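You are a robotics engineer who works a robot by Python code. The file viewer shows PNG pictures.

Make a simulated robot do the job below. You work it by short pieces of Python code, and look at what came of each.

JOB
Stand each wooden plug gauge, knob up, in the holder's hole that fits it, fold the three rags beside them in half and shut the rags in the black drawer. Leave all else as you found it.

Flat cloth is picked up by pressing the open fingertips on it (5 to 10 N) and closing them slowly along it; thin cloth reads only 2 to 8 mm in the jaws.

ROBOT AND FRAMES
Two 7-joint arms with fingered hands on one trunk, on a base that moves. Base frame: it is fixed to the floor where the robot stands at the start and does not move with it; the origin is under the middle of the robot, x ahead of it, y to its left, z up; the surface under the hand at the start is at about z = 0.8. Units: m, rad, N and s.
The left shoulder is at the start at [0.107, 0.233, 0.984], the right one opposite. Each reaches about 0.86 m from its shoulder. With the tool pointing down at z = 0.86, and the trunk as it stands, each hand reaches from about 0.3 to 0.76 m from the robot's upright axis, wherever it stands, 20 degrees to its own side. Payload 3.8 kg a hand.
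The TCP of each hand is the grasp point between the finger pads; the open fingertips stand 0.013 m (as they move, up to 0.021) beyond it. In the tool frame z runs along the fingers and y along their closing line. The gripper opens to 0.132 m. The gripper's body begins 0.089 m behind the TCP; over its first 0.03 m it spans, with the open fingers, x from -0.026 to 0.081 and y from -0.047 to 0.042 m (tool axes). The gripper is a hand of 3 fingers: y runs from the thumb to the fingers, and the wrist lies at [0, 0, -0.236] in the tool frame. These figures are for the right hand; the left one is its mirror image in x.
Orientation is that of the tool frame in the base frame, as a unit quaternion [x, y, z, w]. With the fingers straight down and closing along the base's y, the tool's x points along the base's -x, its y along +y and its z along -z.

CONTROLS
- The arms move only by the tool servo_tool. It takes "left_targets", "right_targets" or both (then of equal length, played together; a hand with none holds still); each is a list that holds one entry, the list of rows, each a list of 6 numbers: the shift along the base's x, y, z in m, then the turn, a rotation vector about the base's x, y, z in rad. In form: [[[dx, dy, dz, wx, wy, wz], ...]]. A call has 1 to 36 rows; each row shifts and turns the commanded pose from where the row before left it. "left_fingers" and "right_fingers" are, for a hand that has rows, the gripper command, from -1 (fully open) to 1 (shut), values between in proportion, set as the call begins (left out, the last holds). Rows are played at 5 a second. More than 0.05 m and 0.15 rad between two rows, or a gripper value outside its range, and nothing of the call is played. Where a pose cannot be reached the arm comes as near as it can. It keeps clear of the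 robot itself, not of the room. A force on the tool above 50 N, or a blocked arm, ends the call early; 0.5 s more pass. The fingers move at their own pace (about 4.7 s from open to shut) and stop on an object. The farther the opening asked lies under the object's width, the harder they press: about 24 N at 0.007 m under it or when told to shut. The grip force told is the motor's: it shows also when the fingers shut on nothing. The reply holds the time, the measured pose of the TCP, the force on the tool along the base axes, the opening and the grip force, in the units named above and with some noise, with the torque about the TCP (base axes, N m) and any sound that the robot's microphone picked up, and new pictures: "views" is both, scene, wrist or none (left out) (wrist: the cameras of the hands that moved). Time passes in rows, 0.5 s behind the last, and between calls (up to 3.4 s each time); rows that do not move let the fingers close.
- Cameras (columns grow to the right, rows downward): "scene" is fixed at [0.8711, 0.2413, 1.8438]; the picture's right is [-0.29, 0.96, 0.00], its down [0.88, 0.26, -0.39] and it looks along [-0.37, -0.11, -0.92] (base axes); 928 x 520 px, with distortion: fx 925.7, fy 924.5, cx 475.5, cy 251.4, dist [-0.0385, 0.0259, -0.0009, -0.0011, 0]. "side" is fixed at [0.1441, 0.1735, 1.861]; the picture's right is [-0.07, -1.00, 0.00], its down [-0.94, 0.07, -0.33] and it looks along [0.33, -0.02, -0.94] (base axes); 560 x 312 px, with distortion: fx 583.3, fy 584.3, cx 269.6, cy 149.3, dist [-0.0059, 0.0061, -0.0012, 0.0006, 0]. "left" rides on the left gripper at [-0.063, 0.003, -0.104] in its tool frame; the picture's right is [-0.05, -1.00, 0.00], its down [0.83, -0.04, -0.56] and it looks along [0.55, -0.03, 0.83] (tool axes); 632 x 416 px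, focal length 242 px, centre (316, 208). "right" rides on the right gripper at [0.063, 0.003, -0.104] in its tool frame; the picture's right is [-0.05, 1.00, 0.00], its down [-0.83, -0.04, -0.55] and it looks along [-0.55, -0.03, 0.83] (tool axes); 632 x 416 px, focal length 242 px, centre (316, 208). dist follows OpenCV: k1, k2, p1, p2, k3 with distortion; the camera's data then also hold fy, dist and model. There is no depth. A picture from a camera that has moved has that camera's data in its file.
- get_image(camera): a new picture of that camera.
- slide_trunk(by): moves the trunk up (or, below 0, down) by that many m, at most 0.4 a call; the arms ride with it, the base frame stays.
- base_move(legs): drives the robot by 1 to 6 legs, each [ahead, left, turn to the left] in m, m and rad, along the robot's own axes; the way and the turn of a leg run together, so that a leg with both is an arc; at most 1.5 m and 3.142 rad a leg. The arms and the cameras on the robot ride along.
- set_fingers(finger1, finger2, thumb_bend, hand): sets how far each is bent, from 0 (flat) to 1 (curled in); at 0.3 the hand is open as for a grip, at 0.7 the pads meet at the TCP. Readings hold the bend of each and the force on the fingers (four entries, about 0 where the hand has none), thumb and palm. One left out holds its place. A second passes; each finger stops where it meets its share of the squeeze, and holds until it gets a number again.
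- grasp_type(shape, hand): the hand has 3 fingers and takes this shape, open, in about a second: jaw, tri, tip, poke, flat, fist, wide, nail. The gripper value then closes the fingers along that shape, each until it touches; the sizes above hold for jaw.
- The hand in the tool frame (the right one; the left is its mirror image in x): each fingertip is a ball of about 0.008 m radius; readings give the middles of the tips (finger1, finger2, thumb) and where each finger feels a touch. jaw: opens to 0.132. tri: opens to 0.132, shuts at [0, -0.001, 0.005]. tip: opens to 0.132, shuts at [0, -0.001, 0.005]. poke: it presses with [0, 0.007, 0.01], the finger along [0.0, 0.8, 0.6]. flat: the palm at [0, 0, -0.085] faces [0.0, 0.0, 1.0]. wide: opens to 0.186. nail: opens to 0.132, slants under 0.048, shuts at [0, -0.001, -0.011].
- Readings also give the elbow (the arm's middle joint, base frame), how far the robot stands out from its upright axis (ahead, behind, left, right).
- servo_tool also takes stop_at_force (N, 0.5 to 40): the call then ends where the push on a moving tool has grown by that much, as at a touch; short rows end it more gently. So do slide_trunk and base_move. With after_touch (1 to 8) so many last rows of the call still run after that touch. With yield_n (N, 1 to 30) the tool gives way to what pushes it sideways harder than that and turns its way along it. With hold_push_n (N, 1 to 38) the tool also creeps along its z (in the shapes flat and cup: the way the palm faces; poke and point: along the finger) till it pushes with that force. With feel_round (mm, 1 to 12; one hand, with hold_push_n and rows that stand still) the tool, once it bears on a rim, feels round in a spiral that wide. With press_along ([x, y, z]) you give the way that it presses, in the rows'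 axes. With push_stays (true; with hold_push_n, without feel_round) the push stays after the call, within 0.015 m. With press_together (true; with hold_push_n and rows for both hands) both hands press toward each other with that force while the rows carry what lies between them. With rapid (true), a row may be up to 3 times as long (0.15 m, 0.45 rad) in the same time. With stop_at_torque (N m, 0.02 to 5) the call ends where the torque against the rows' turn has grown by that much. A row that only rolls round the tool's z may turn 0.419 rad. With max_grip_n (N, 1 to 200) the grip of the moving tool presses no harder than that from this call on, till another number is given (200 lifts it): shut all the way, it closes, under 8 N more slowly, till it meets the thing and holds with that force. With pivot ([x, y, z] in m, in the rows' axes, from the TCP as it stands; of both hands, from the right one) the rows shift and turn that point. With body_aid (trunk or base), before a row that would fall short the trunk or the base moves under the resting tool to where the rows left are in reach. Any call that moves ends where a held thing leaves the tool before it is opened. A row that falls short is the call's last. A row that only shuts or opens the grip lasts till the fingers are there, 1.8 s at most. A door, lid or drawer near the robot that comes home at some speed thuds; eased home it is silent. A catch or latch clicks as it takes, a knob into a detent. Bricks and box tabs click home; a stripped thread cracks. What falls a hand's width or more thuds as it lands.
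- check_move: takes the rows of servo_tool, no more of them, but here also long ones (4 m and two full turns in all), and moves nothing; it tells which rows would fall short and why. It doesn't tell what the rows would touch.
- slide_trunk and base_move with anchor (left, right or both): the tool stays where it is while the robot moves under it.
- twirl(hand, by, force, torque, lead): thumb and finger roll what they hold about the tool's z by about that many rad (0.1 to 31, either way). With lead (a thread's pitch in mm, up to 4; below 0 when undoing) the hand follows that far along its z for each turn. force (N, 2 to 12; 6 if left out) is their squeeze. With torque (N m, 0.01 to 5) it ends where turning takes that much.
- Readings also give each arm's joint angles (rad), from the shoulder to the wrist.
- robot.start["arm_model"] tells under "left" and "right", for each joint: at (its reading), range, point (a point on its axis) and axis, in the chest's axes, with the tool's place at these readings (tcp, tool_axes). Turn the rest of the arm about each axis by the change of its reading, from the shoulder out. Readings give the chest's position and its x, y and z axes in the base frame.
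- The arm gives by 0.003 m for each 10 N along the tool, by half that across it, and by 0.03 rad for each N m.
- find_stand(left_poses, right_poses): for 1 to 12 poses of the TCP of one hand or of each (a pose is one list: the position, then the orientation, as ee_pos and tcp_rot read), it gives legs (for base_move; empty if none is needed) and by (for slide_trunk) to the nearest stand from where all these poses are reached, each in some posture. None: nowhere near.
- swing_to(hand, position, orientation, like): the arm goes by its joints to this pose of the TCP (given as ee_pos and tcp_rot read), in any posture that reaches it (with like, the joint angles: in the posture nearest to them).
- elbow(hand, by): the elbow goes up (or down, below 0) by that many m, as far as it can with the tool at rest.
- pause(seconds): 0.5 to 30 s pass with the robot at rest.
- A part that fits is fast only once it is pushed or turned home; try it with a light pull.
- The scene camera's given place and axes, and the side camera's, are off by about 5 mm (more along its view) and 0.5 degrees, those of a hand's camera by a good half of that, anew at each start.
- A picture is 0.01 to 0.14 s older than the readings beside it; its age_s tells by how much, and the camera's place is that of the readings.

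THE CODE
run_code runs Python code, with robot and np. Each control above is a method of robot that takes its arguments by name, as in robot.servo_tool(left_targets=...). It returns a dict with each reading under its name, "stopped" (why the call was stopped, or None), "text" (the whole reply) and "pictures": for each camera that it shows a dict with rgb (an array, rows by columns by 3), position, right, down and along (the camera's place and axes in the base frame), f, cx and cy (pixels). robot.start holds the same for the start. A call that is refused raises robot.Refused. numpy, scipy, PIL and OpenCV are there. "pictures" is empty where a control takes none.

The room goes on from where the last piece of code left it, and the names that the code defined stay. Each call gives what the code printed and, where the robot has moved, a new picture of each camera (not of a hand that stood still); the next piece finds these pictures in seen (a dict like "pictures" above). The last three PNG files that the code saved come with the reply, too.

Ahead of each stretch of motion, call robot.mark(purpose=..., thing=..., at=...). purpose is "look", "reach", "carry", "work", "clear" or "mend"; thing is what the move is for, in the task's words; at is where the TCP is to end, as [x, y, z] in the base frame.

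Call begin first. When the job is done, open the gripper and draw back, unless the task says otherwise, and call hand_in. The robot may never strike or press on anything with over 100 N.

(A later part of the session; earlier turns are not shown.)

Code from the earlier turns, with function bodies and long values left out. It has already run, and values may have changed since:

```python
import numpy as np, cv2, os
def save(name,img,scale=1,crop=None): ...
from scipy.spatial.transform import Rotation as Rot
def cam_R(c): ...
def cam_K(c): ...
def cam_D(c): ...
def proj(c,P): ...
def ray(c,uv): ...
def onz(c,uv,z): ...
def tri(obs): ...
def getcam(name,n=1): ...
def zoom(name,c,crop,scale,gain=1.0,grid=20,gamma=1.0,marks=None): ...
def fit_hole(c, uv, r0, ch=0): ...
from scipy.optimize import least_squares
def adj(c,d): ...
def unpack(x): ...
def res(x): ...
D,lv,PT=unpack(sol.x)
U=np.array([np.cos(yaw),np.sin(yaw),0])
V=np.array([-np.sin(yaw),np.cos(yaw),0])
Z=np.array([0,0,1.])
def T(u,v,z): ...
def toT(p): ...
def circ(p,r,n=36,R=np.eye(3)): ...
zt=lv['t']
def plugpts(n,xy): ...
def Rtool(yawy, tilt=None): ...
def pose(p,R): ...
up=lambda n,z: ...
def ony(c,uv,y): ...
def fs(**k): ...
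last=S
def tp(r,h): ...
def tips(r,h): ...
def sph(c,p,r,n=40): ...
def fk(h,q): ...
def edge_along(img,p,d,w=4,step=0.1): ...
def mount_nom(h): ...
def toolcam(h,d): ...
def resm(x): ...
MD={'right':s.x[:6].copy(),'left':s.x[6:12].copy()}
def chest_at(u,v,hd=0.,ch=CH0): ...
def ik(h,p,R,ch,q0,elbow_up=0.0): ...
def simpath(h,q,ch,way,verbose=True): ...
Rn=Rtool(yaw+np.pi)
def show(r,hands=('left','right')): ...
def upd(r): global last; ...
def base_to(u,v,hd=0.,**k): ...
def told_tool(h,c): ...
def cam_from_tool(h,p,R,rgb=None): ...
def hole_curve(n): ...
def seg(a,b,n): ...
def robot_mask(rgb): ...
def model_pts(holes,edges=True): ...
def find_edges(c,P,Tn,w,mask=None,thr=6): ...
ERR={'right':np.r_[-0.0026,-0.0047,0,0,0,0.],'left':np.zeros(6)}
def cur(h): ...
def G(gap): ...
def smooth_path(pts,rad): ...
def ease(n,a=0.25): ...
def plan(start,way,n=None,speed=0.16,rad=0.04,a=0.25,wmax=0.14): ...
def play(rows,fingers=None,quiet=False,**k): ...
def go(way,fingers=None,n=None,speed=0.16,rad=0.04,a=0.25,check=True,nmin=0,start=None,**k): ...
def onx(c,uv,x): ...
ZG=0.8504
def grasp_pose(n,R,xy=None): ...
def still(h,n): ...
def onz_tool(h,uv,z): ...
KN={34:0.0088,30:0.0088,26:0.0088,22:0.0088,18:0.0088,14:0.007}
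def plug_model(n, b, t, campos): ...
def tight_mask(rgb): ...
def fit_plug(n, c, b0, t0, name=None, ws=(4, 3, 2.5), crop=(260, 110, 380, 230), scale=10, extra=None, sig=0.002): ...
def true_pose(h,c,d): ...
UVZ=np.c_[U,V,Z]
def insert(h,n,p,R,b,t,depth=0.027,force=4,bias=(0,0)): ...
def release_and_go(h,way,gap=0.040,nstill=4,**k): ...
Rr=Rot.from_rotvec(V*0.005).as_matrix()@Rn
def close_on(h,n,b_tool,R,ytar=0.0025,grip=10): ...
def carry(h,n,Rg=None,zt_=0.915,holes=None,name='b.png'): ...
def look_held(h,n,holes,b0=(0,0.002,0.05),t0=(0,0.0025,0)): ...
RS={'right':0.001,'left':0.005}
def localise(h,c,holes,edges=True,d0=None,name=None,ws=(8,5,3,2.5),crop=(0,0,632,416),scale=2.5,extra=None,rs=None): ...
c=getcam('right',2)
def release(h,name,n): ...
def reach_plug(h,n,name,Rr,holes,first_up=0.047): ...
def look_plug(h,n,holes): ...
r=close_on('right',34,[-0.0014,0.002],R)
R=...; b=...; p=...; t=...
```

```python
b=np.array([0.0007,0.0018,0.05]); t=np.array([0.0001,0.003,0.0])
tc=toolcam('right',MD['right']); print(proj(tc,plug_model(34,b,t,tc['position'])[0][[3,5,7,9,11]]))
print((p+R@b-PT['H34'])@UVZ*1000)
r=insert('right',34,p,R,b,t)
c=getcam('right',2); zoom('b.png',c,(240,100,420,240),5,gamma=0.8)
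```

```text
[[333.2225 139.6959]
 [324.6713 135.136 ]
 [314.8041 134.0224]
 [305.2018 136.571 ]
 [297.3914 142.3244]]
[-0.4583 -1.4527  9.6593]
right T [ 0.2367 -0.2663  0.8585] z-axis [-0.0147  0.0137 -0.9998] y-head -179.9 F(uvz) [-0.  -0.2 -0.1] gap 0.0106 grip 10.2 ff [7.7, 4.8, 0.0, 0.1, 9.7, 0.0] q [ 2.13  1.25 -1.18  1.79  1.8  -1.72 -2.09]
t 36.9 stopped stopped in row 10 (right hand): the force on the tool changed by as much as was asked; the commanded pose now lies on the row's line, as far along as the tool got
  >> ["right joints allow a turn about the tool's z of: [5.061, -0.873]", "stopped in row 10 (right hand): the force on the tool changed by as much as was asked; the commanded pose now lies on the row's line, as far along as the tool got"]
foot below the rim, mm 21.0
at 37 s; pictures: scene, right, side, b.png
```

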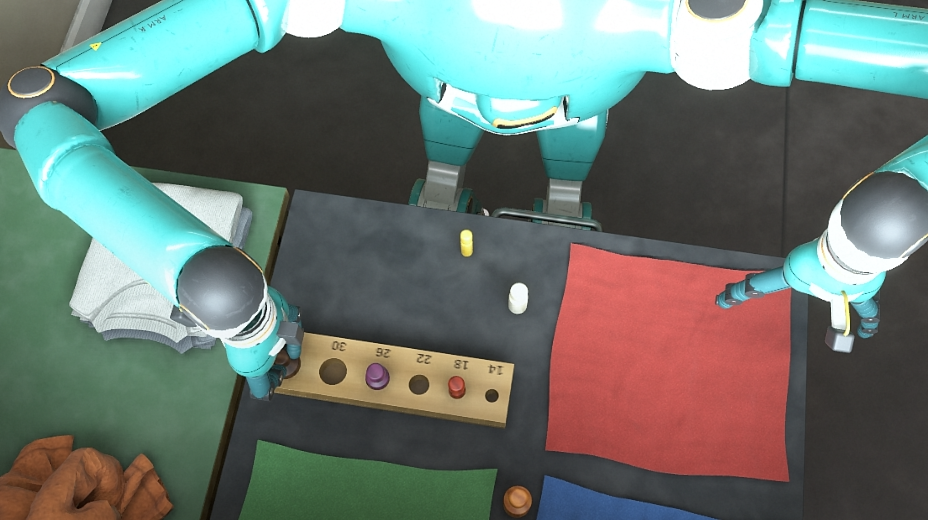

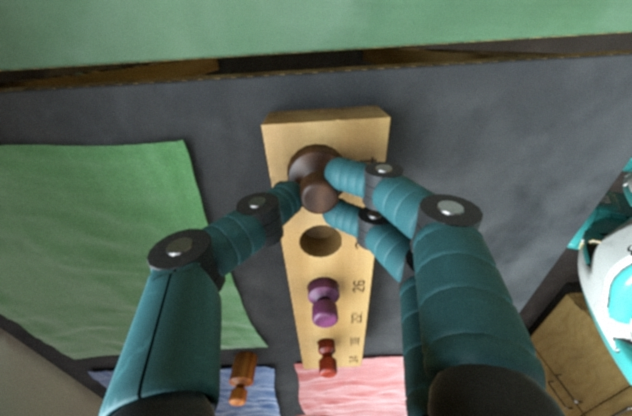

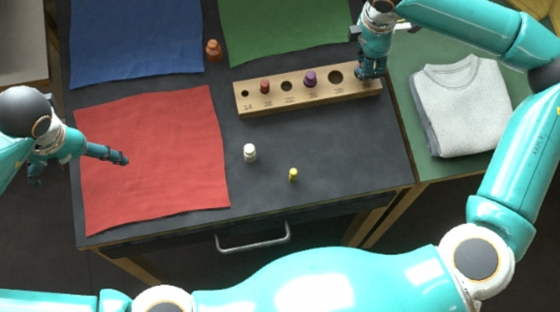

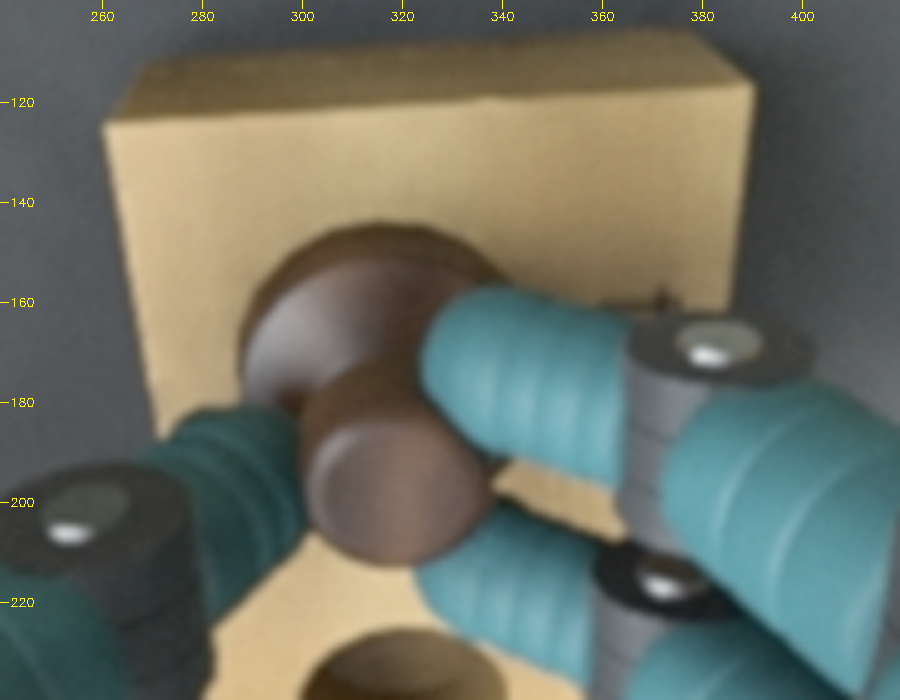

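```python
release('right','brown plug gauge (34)',34)
p,R=cur('right'); pl,Rl=cur('left')
robot.mark(purpose='reach',thing='white plug gauge (22)',at=up('p22',ZG).tolist())
r=go({'right':[(p+Z*0.06,None),(T(0.24,-0.375,0.925),Rr)],'left':[(up('p22',0.897),Rn)]},fingers={'left':G(0.04)},rad=0.03,nmin=15)
print(r['left_fingertips'])
c=getcam('left',3)
cc,d=localise('left',c,[14,22,30],name='a.png',ws=(10,6,4,3,2.5))
p,R=true_pose('left',c,d)
m=np.vstack([sph(cc,p+R@np.array(t),0.0077) for t in r['left_fingertips']]+[proj(cc,plugpts(n,PT['p%d'%n][:2])) for n in (22,14)])
zoom('b.png',cc,(180,80,460,280),6,marks=m); print(toT(p))
```

```text
>> ["right joints allow a turn about the tool's z of: [5.061, -0.873]"]
check: every row is in reach
left fingertips at the last pose, as now bent (base frame): [[0.432, 0.185, 0.892], [0.435, 0.161, 0.892], [0.582, 0.192, 0.893]]
right fingertips at the last pose, as now bent (base frame): [[0.656, -0.16, 0.92], [0.653, -0.136, 0.921], [0.711, -0.141, 0.923]]
right T [ 0.2426 -0.3711  0.926 ] z-axis [ 0.0098 -0.002  -0.9999] y-head -179.9 F(uvz) [ 0.2 -0.  -0.2] gap 0.0397 grip 0.0 ff [0.1, 0.1, 0.1, 0.1, 0.0, 0.0] q [ 2.18  1.45 -1.12  1.68  1.84 -1.87 -2.35]
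left T [ 0.1111 -0.024   0.8971] z-axis [-0.0002 -0.0028 -1.    ] y-head 180.0 F(uvz) [ 0.6 -0.3 -0.2] gap 0.0403 grip 0.1 ff [0.0, 0.1, 0.0, 0.0, 0.0, 0.0] q [ 2.48  1.02 -1.34  2.07 -1.12  1.58  1.61]
t 42.0 stopped None
  >> ["left joints allow a turn about the tool's z of: [4.712, -1.571]", "right joints allow a turn about the tool's z of: [5.411, -0.698]"]
[[-0.0123, 0.0267, 0.0048], [0.0119, 0.0272, 0.0045], [-0.0002, -0.0286, 0.0038]]
left err uvz mm [ 1.  -2.2 -4.2] rot mrad [-0.3 -0.1 12.7] n 110 med px 0.18
[ 0.1113 -0.0259  0.8932]
at 42 s; pictures: scene, right, left, side, a.png, b.png
```

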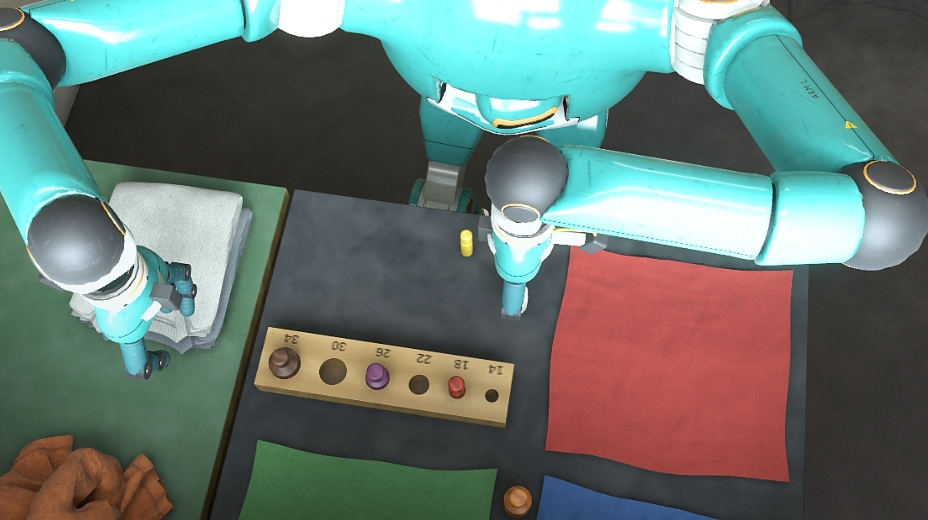

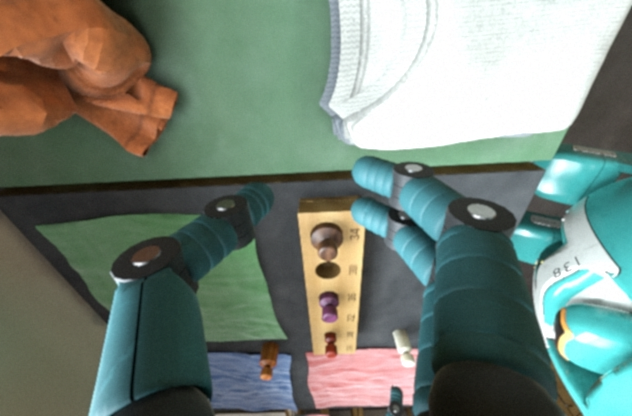

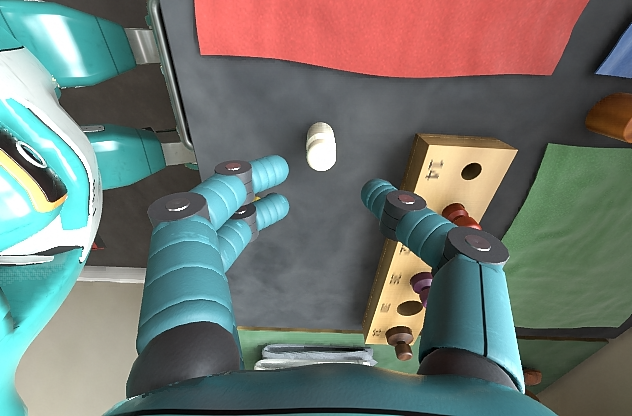

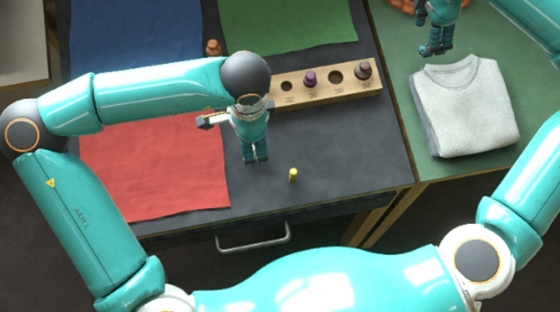

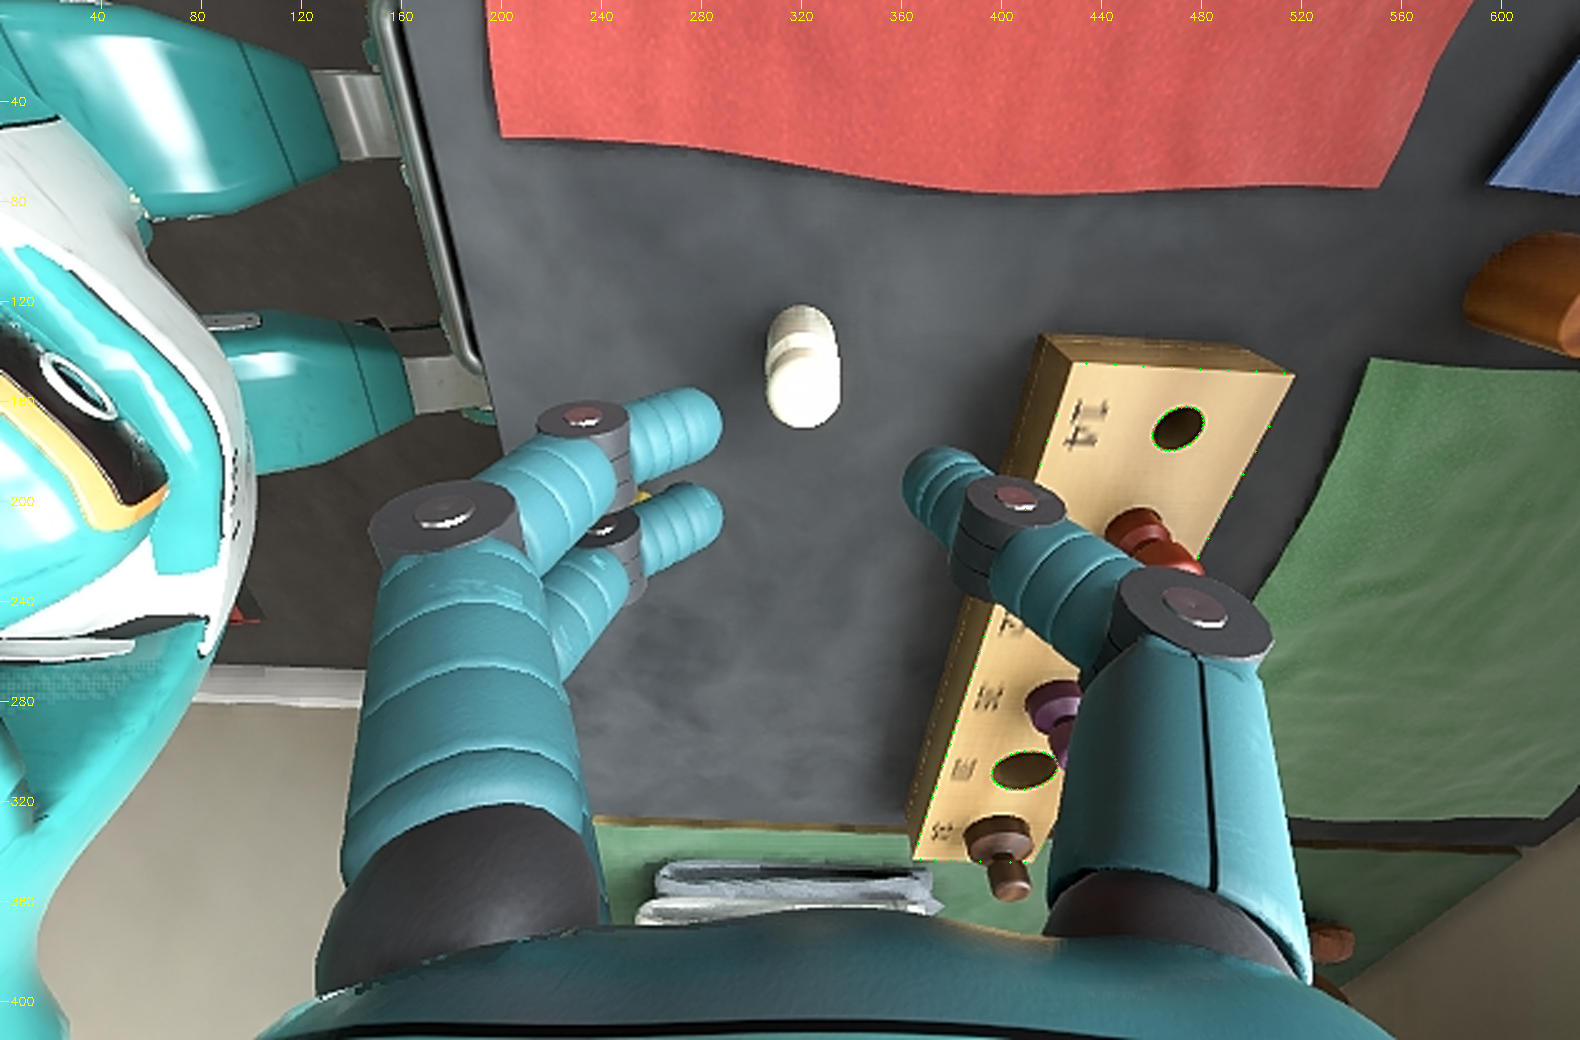

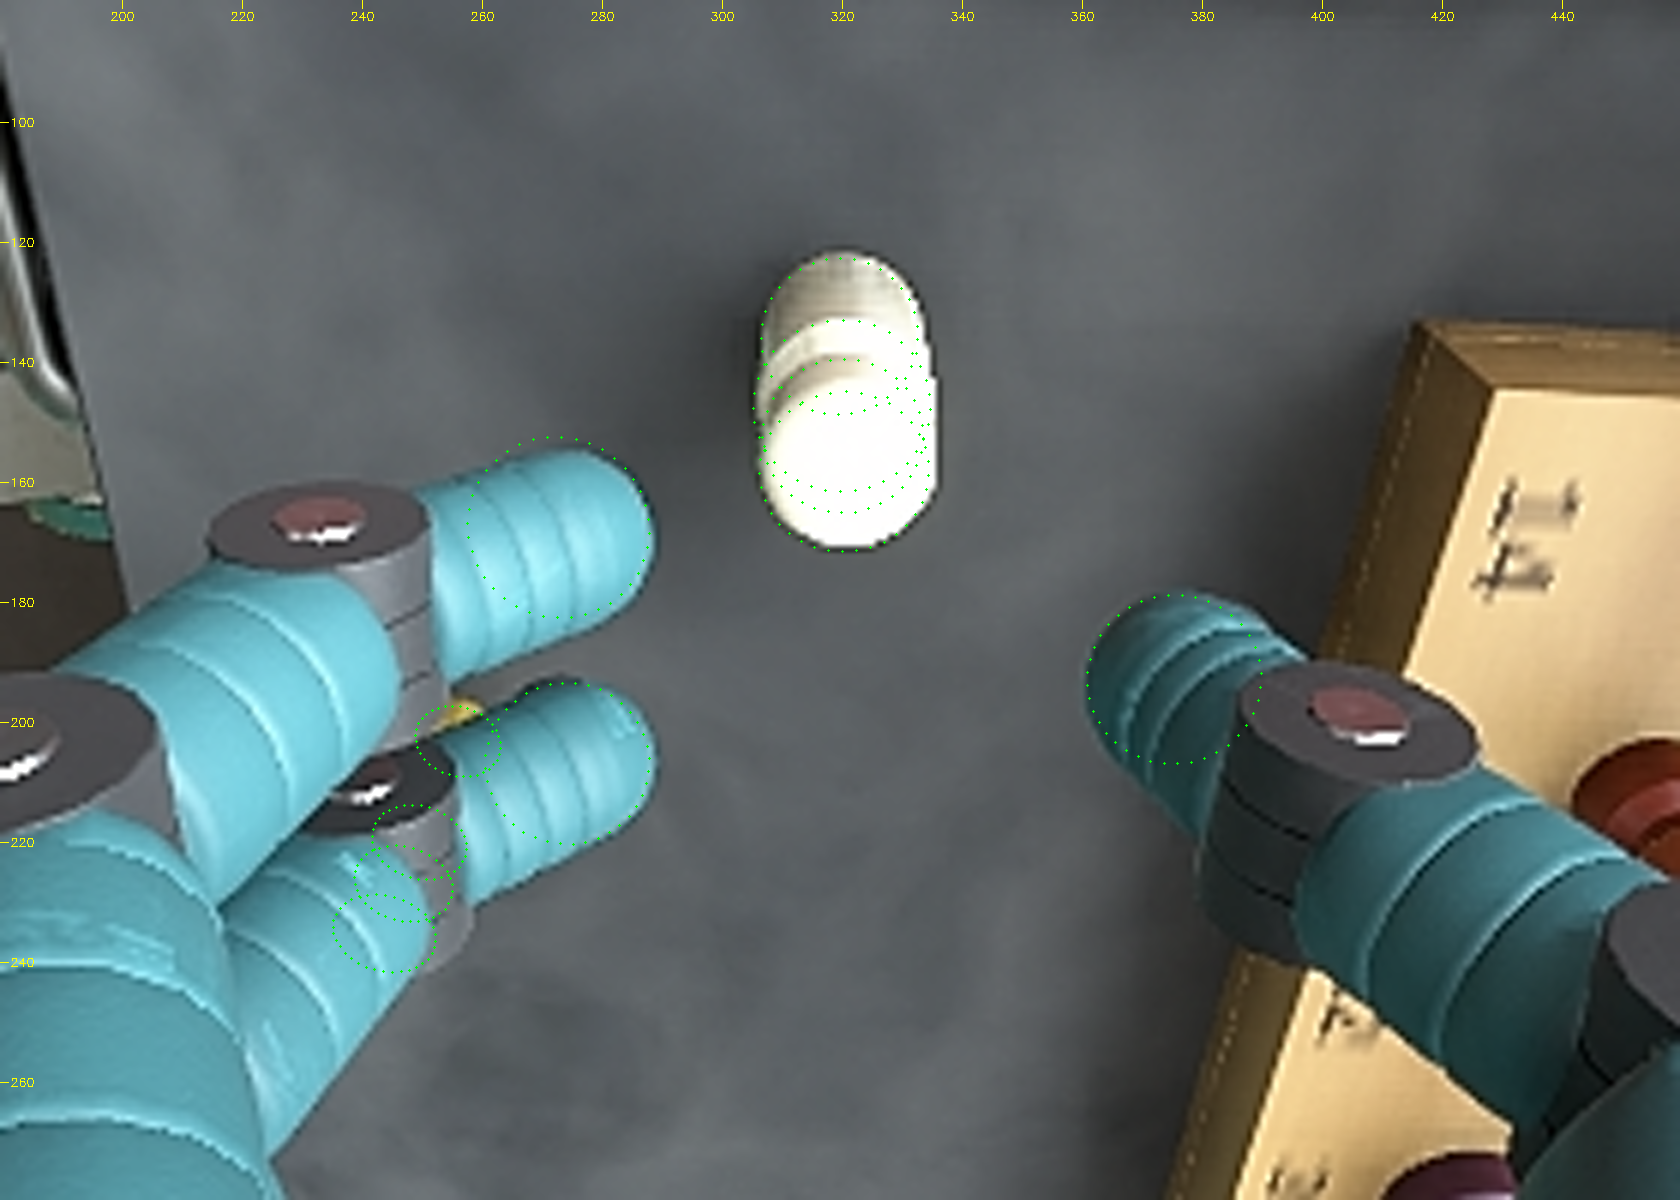

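```python
ERR['left']=d.copy(); RS['left']=0.0015
g=grasp_pose(22,Rn)+V*0.0003
r=go({'left':[(np.r_[g[:2],0.875],Rn),(g,Rn)]},check=False,n=5,rad=0.015)
p,R,b,t,d=look_plug('left',22,[14,30])
```

```text
left T [ 0.1114 -0.0211  0.8539] z-axis [ 0.0002  0.0028 -1.    ] y-head 179.5 F(uvz) [-0.1  0.   0.7] gap 0.0403 grip 0.0 ff [0.0, 0.1, 0.1, 0.0, 0.1, 0.1] q [ 2.4   1.02 -1.38  2.13 -1.22  1.52  1.62]
t 43.4 stopped None
  >> ["left joints allow a turn about the tool's z of: [4.712, -1.396]"]
left err uvz mm [ 0.3 -2.2 -4.3] rot mrad [-0.1 -0.2 12.9] n 80 med px 0.1
TCP [ 0.1112 -0.023   0.8501] plug in tool [-0.0004  0.0007  0.0487] [-0.0005  0.0005 -0.0014] [0.0004 0.0007 0.    ]
at 43 s; pictures: scene, left, side, a.png, b.png
```

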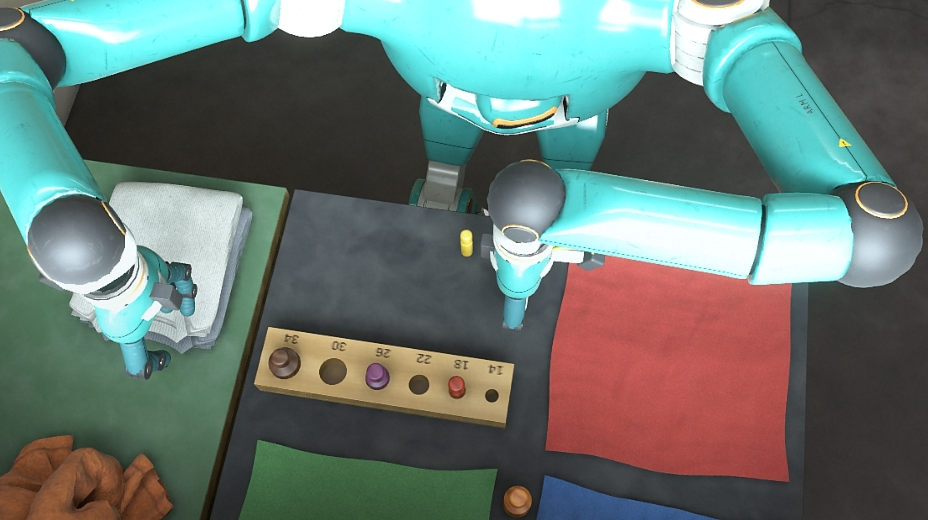

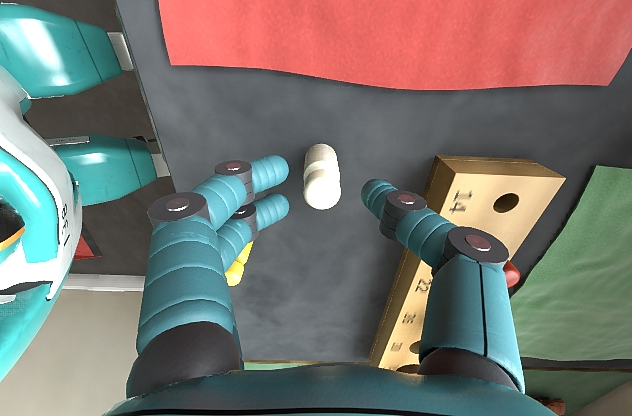

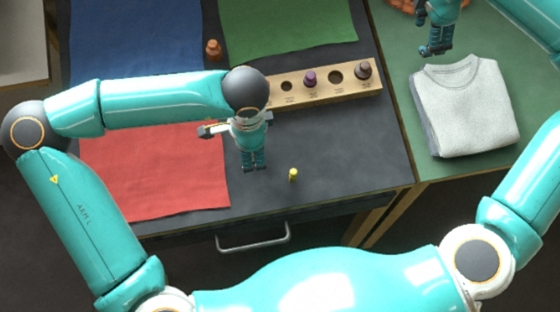

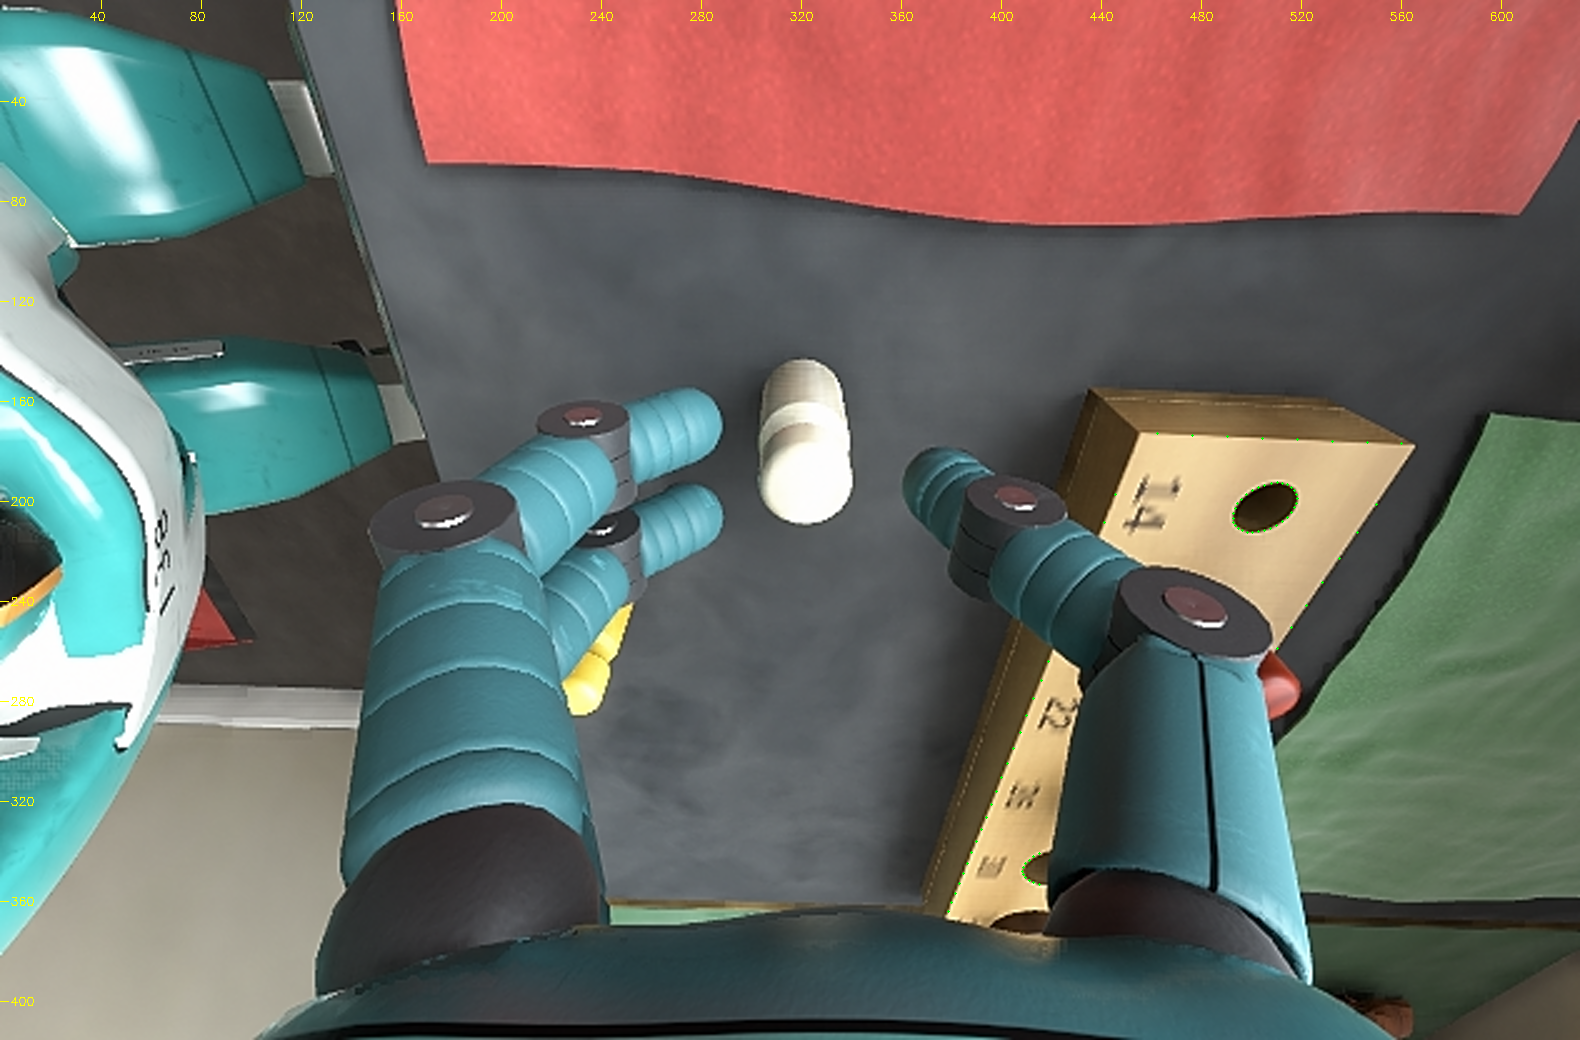

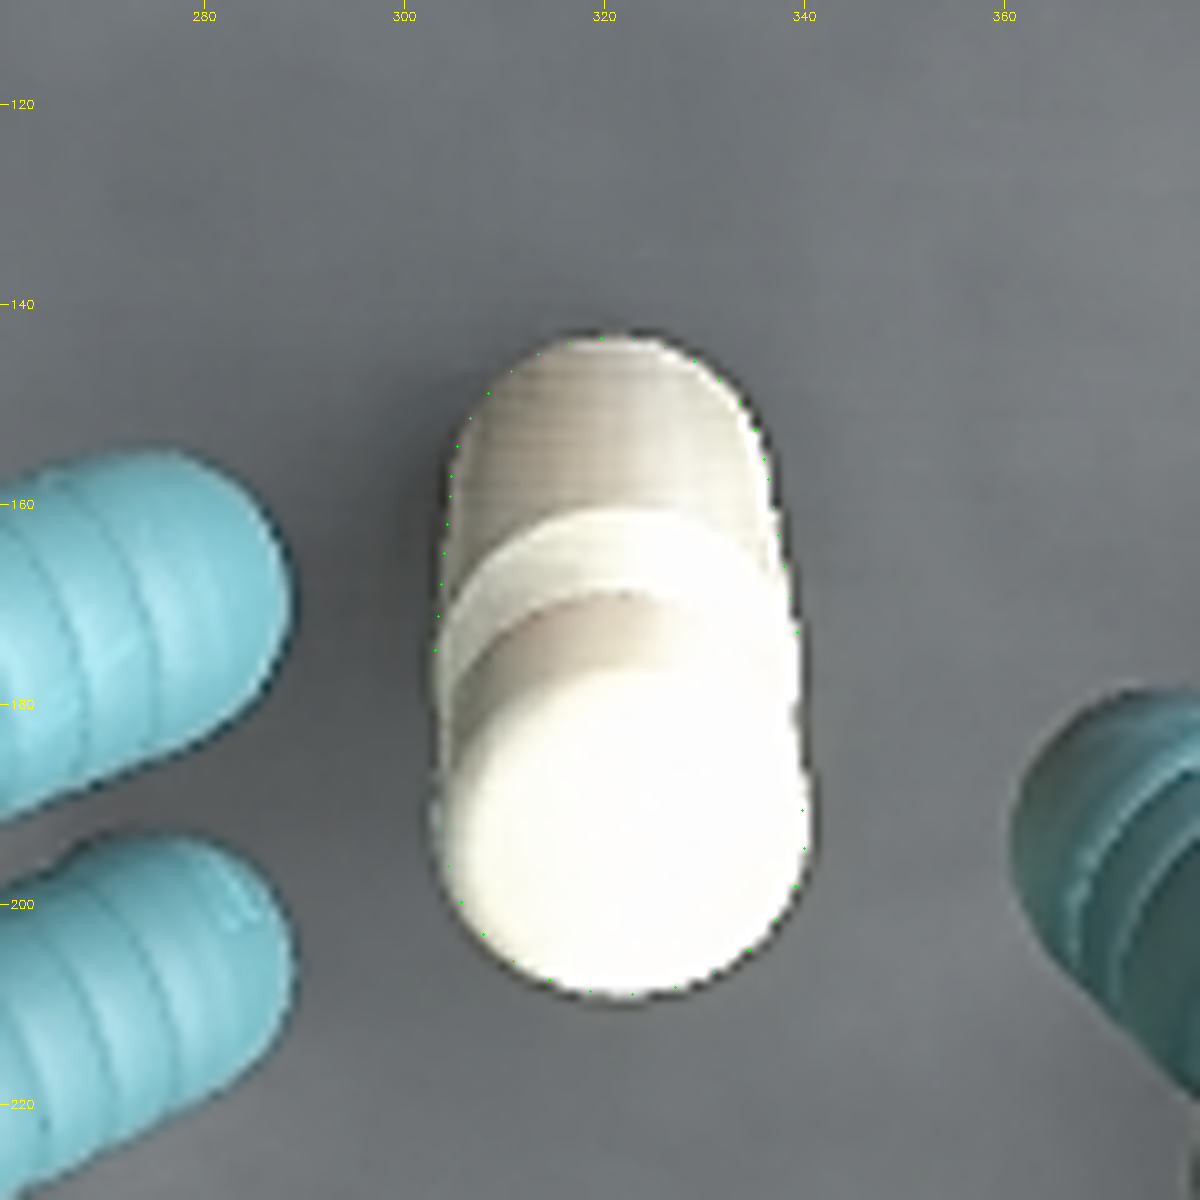

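```python
ERR['left']=d.copy()
r=close_on('left',22,[-0.0002,0.0006],R,ytar=0.002)
print(r['left_fingertips'])
if r['left_finger_force']>6 and r['left_finger_gap']>0.005:
    robot.mark(purpose='carry',thing='white plug gauge (22)',at=up('H22',0.857).tolist())
    carry('left',22,zt_=0.918)
    p,R,b,t,d=look_held('left',22,[14,30],b0=(0,0.002,0.0488),t0=(0,0.0025,-0.0013))
```

```text
left T [ 0.1129 -0.0208  0.8541] z-axis [ 0.  0. -1.] y-head 179.5 F(uvz) [0.2 0.1 0. ] gap 0.0134 grip 9.7 ff [3.7, 4.7, 0.1, 0.0, 7.5, 0.0] q [ 2.41  1.02 -1.39  2.12 -1.22  1.51  1.62]
t 45.3 stopped None
  >> ["left joints allow a turn about the tool's z of: [4.712, -1.396]"]
[[-0.0118, 0.0136, 0.0052], [0.0118, 0.0153, 0.0044], [-0.0003, -0.0116, 0.0029]]
left T [ 0.2334 -0.1165  0.8928] z-axis [ 0.0002  0.0028 -1.    ] y-head 179.4 F(uvz) [0.3 0.1 0.2] gap 0.0128 grip 10.1 ff [4.2, 4.8, 0.0, 0.0, 8.0, 0.0] q [ 2.47  0.65 -1.41  1.4  -1.23  1.64  1.29]
t 47.5 stopped None
  >> ["left joints allow a turn about the tool's z of: [4.189, -1.745]"]
left err uvz mm [ 1.1 -0.8 -5.5] rot mrad [ 1.4 -0.3 15.3] n 104 med px 0.12
in tool [0.0002 0.0011 0.0488] [ 0.0014  0.0038 -0.0013] bottom-hole mm [1.514  0.8682 9.7531] top-hole [-1.1589 -0.5038 59.85  ]
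at 48 s; pictures: scene, left, side, a.png, b.png
```

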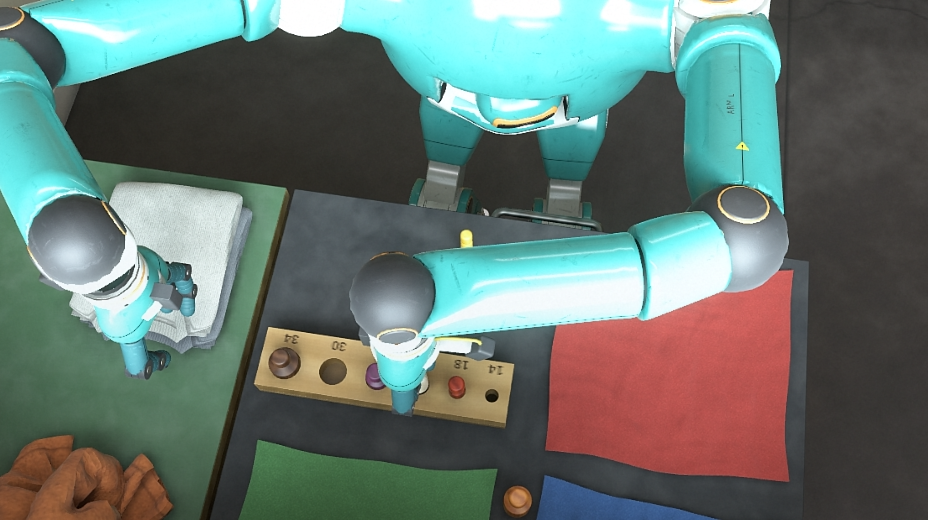

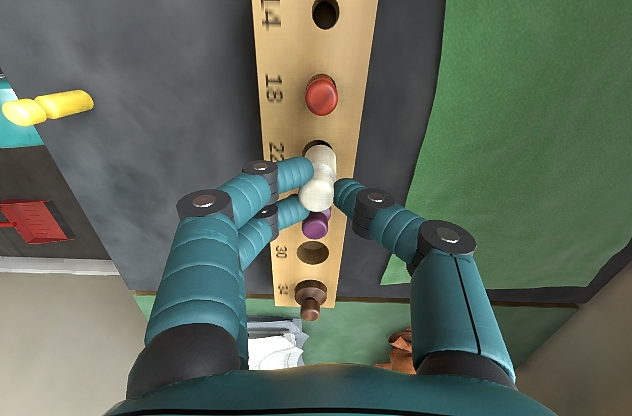

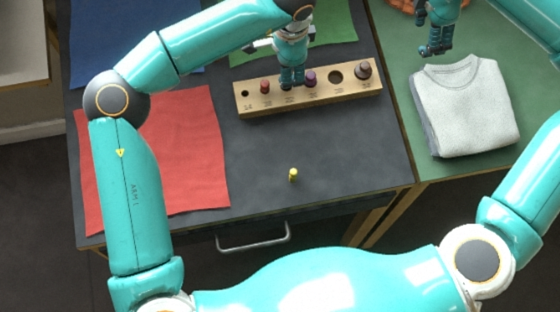

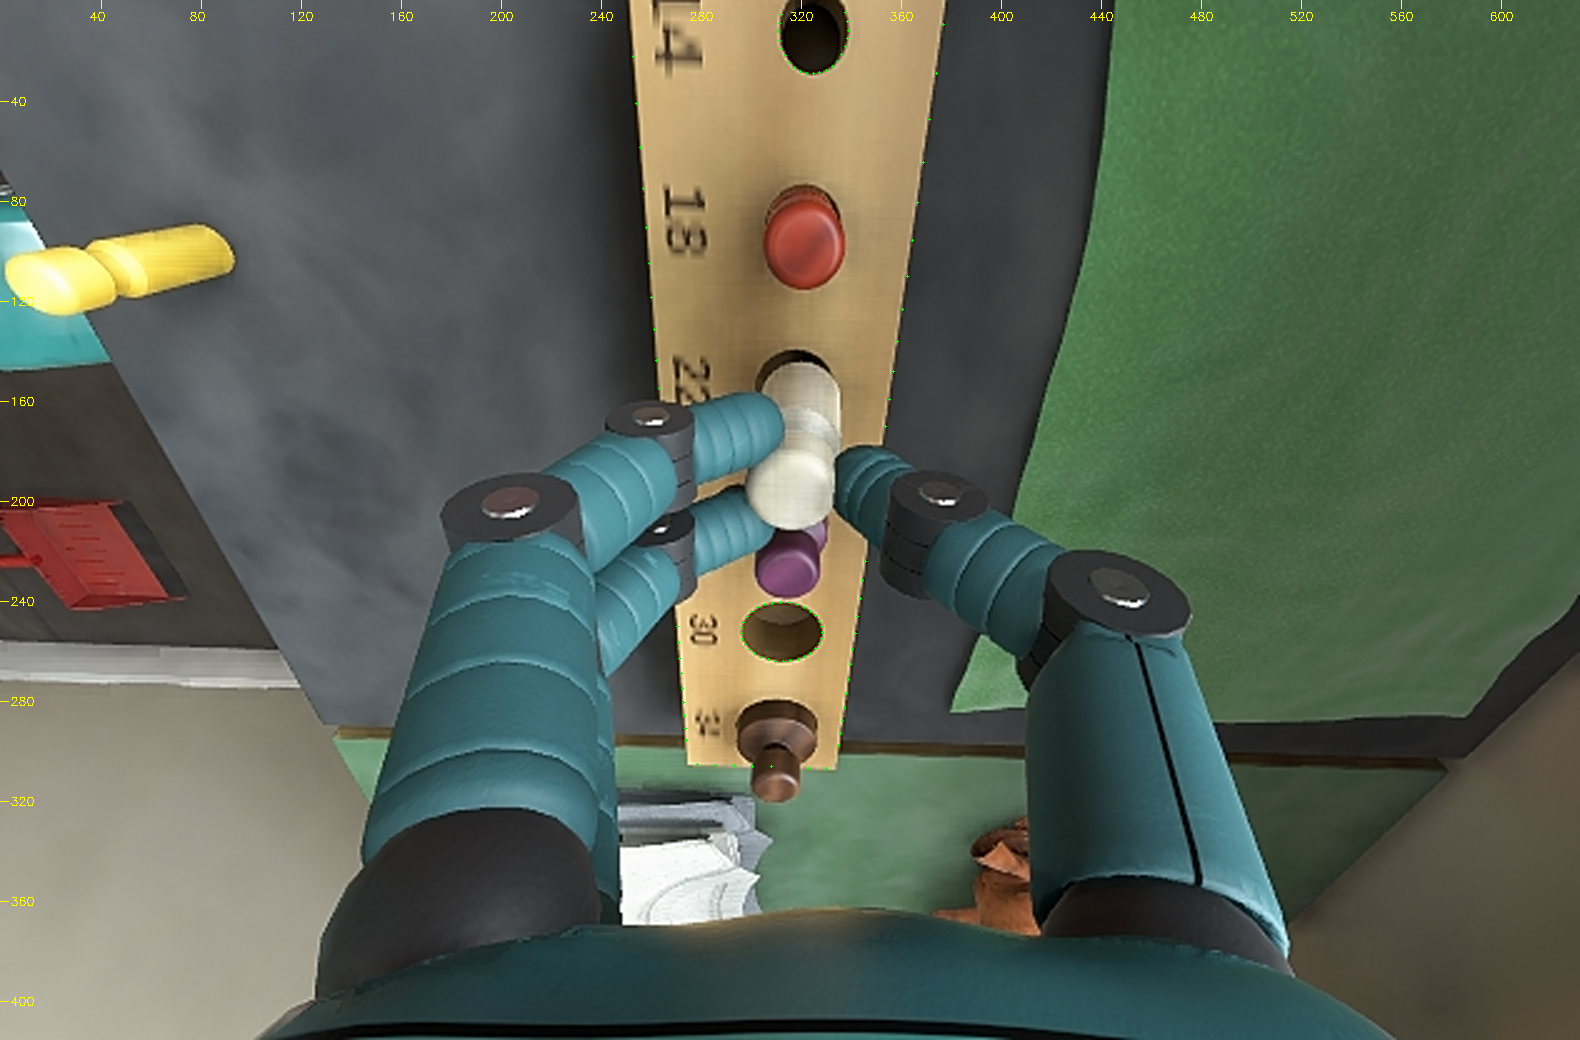

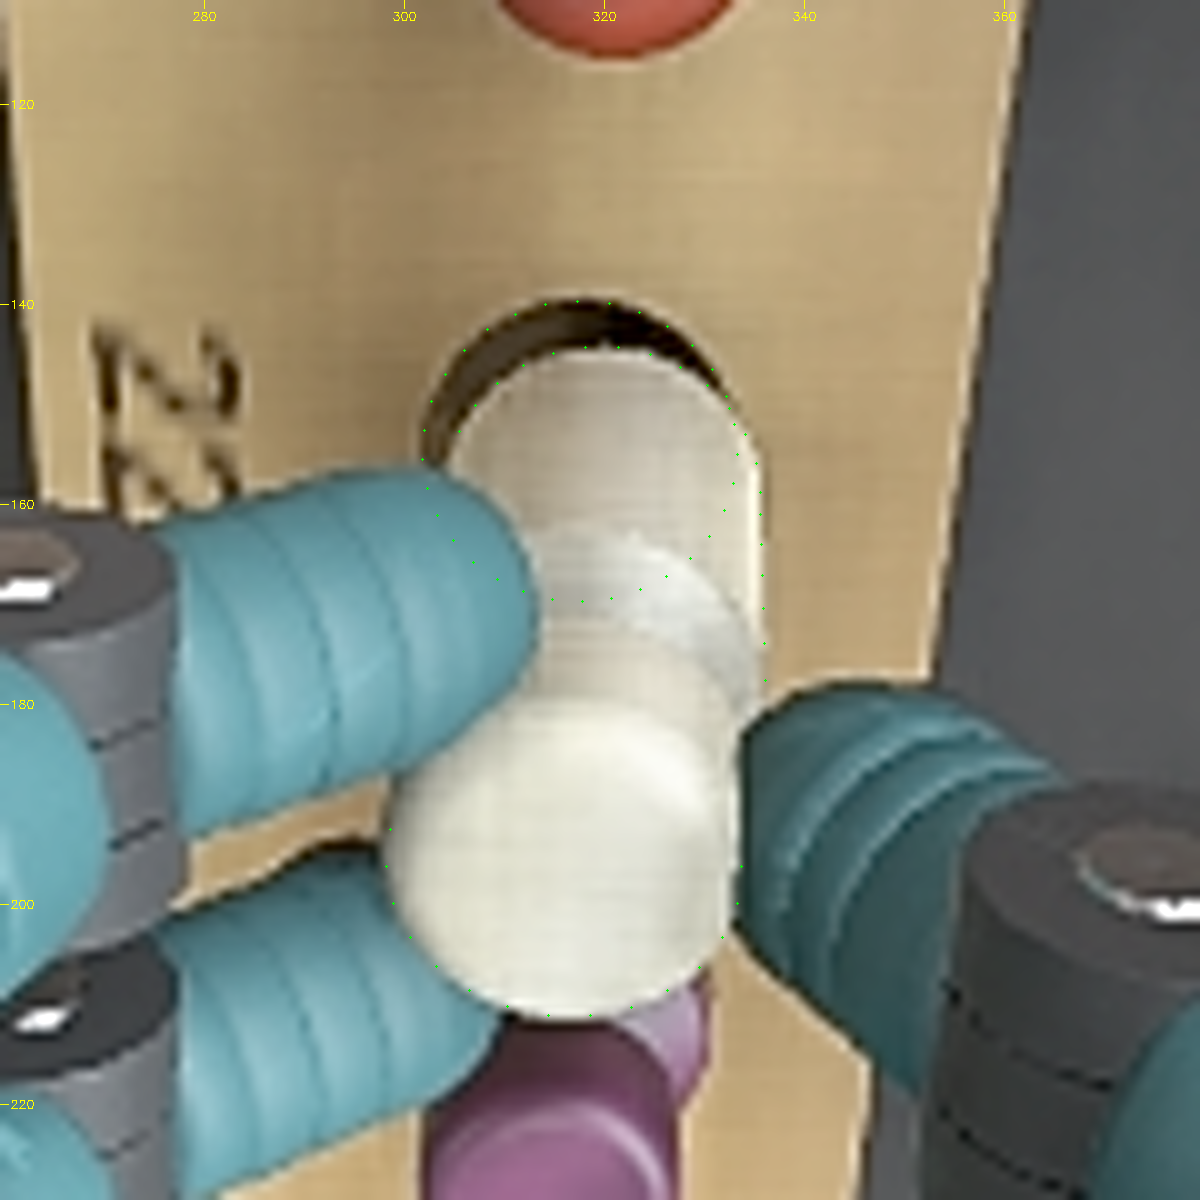

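```python
z0=last['left_ee_pos'][2]
r=insert('left',22,p,R,b,t)
if z0-r['left_ee_pos'][2]>0.029:
    release('left','white plug gauge (22)',22)
    PT['p14']=PT['p14']+U*0.001
    p,R,b,t,d=reach_plug('left',14,'yellow plug gauge (14)',Rn,[14,30])
```

```text
left T [ 0.2348 -0.1162  0.8616] z-axis [-0.0499 -0.0249 -0.9984] y-head 179.5 F(uvz) [0.4 0.  0. ] gap 0.0122 grip 9.9 ff [4.7, 6.1, 0.0, 0.0, 7.8, 0.1] q [ 2.4   0.65 -1.42  1.41 -1.23  1.6   1.27]
t 50.1 stopped stopped in row 10 (left hand): the force on the tool changed by as much as was asked; the commanded pose now lies on the row's line, as far along as the tool got
  >> ["left joints allow a turn about the tool's z of: [4.189, -2.094]", "stopped in row 10 (left hand): the force on the tool changed by as much as was asked; the commanded pose now lies on the row's line, as far along as the tool got"]
foot below the rim, mm 21.4
  >> ["left joints allow a turn about the tool's z of: [4.189, -2.094]"]
left T [ 0.0546 -0.0917  0.8547] z-axis [-0.0059 -0.0024 -1.    ] y-head 178.9 F(uvz) [-0.1  0.   0.2] gap 0.0406 grip 0.0 ff [0.0, 0.0, 0.0, 0.0, 0.0, 0.0] q [ 2.48  0.78 -1.37  2.13 -1.19  1.46  1.86]
t 54.0 stopped None
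  >> ["left joints allow a turn about the tool's z of: [4.887, -1.396]"]
left err uvz mm [-0.3 -3.1 -4.2] rot mrad [ 0.4 -0.2 12.4] n 40 med px 0.1
TCP [ 0.0537 -0.0944  0.8509] plug in tool [-0.0017  0.0023  0.0495] [-0.0022  0.0027 -0.0006] [-0.0012  0.0017  0.    ]
at 54 s; pictures: scene, left, side, a.png, b.png
```

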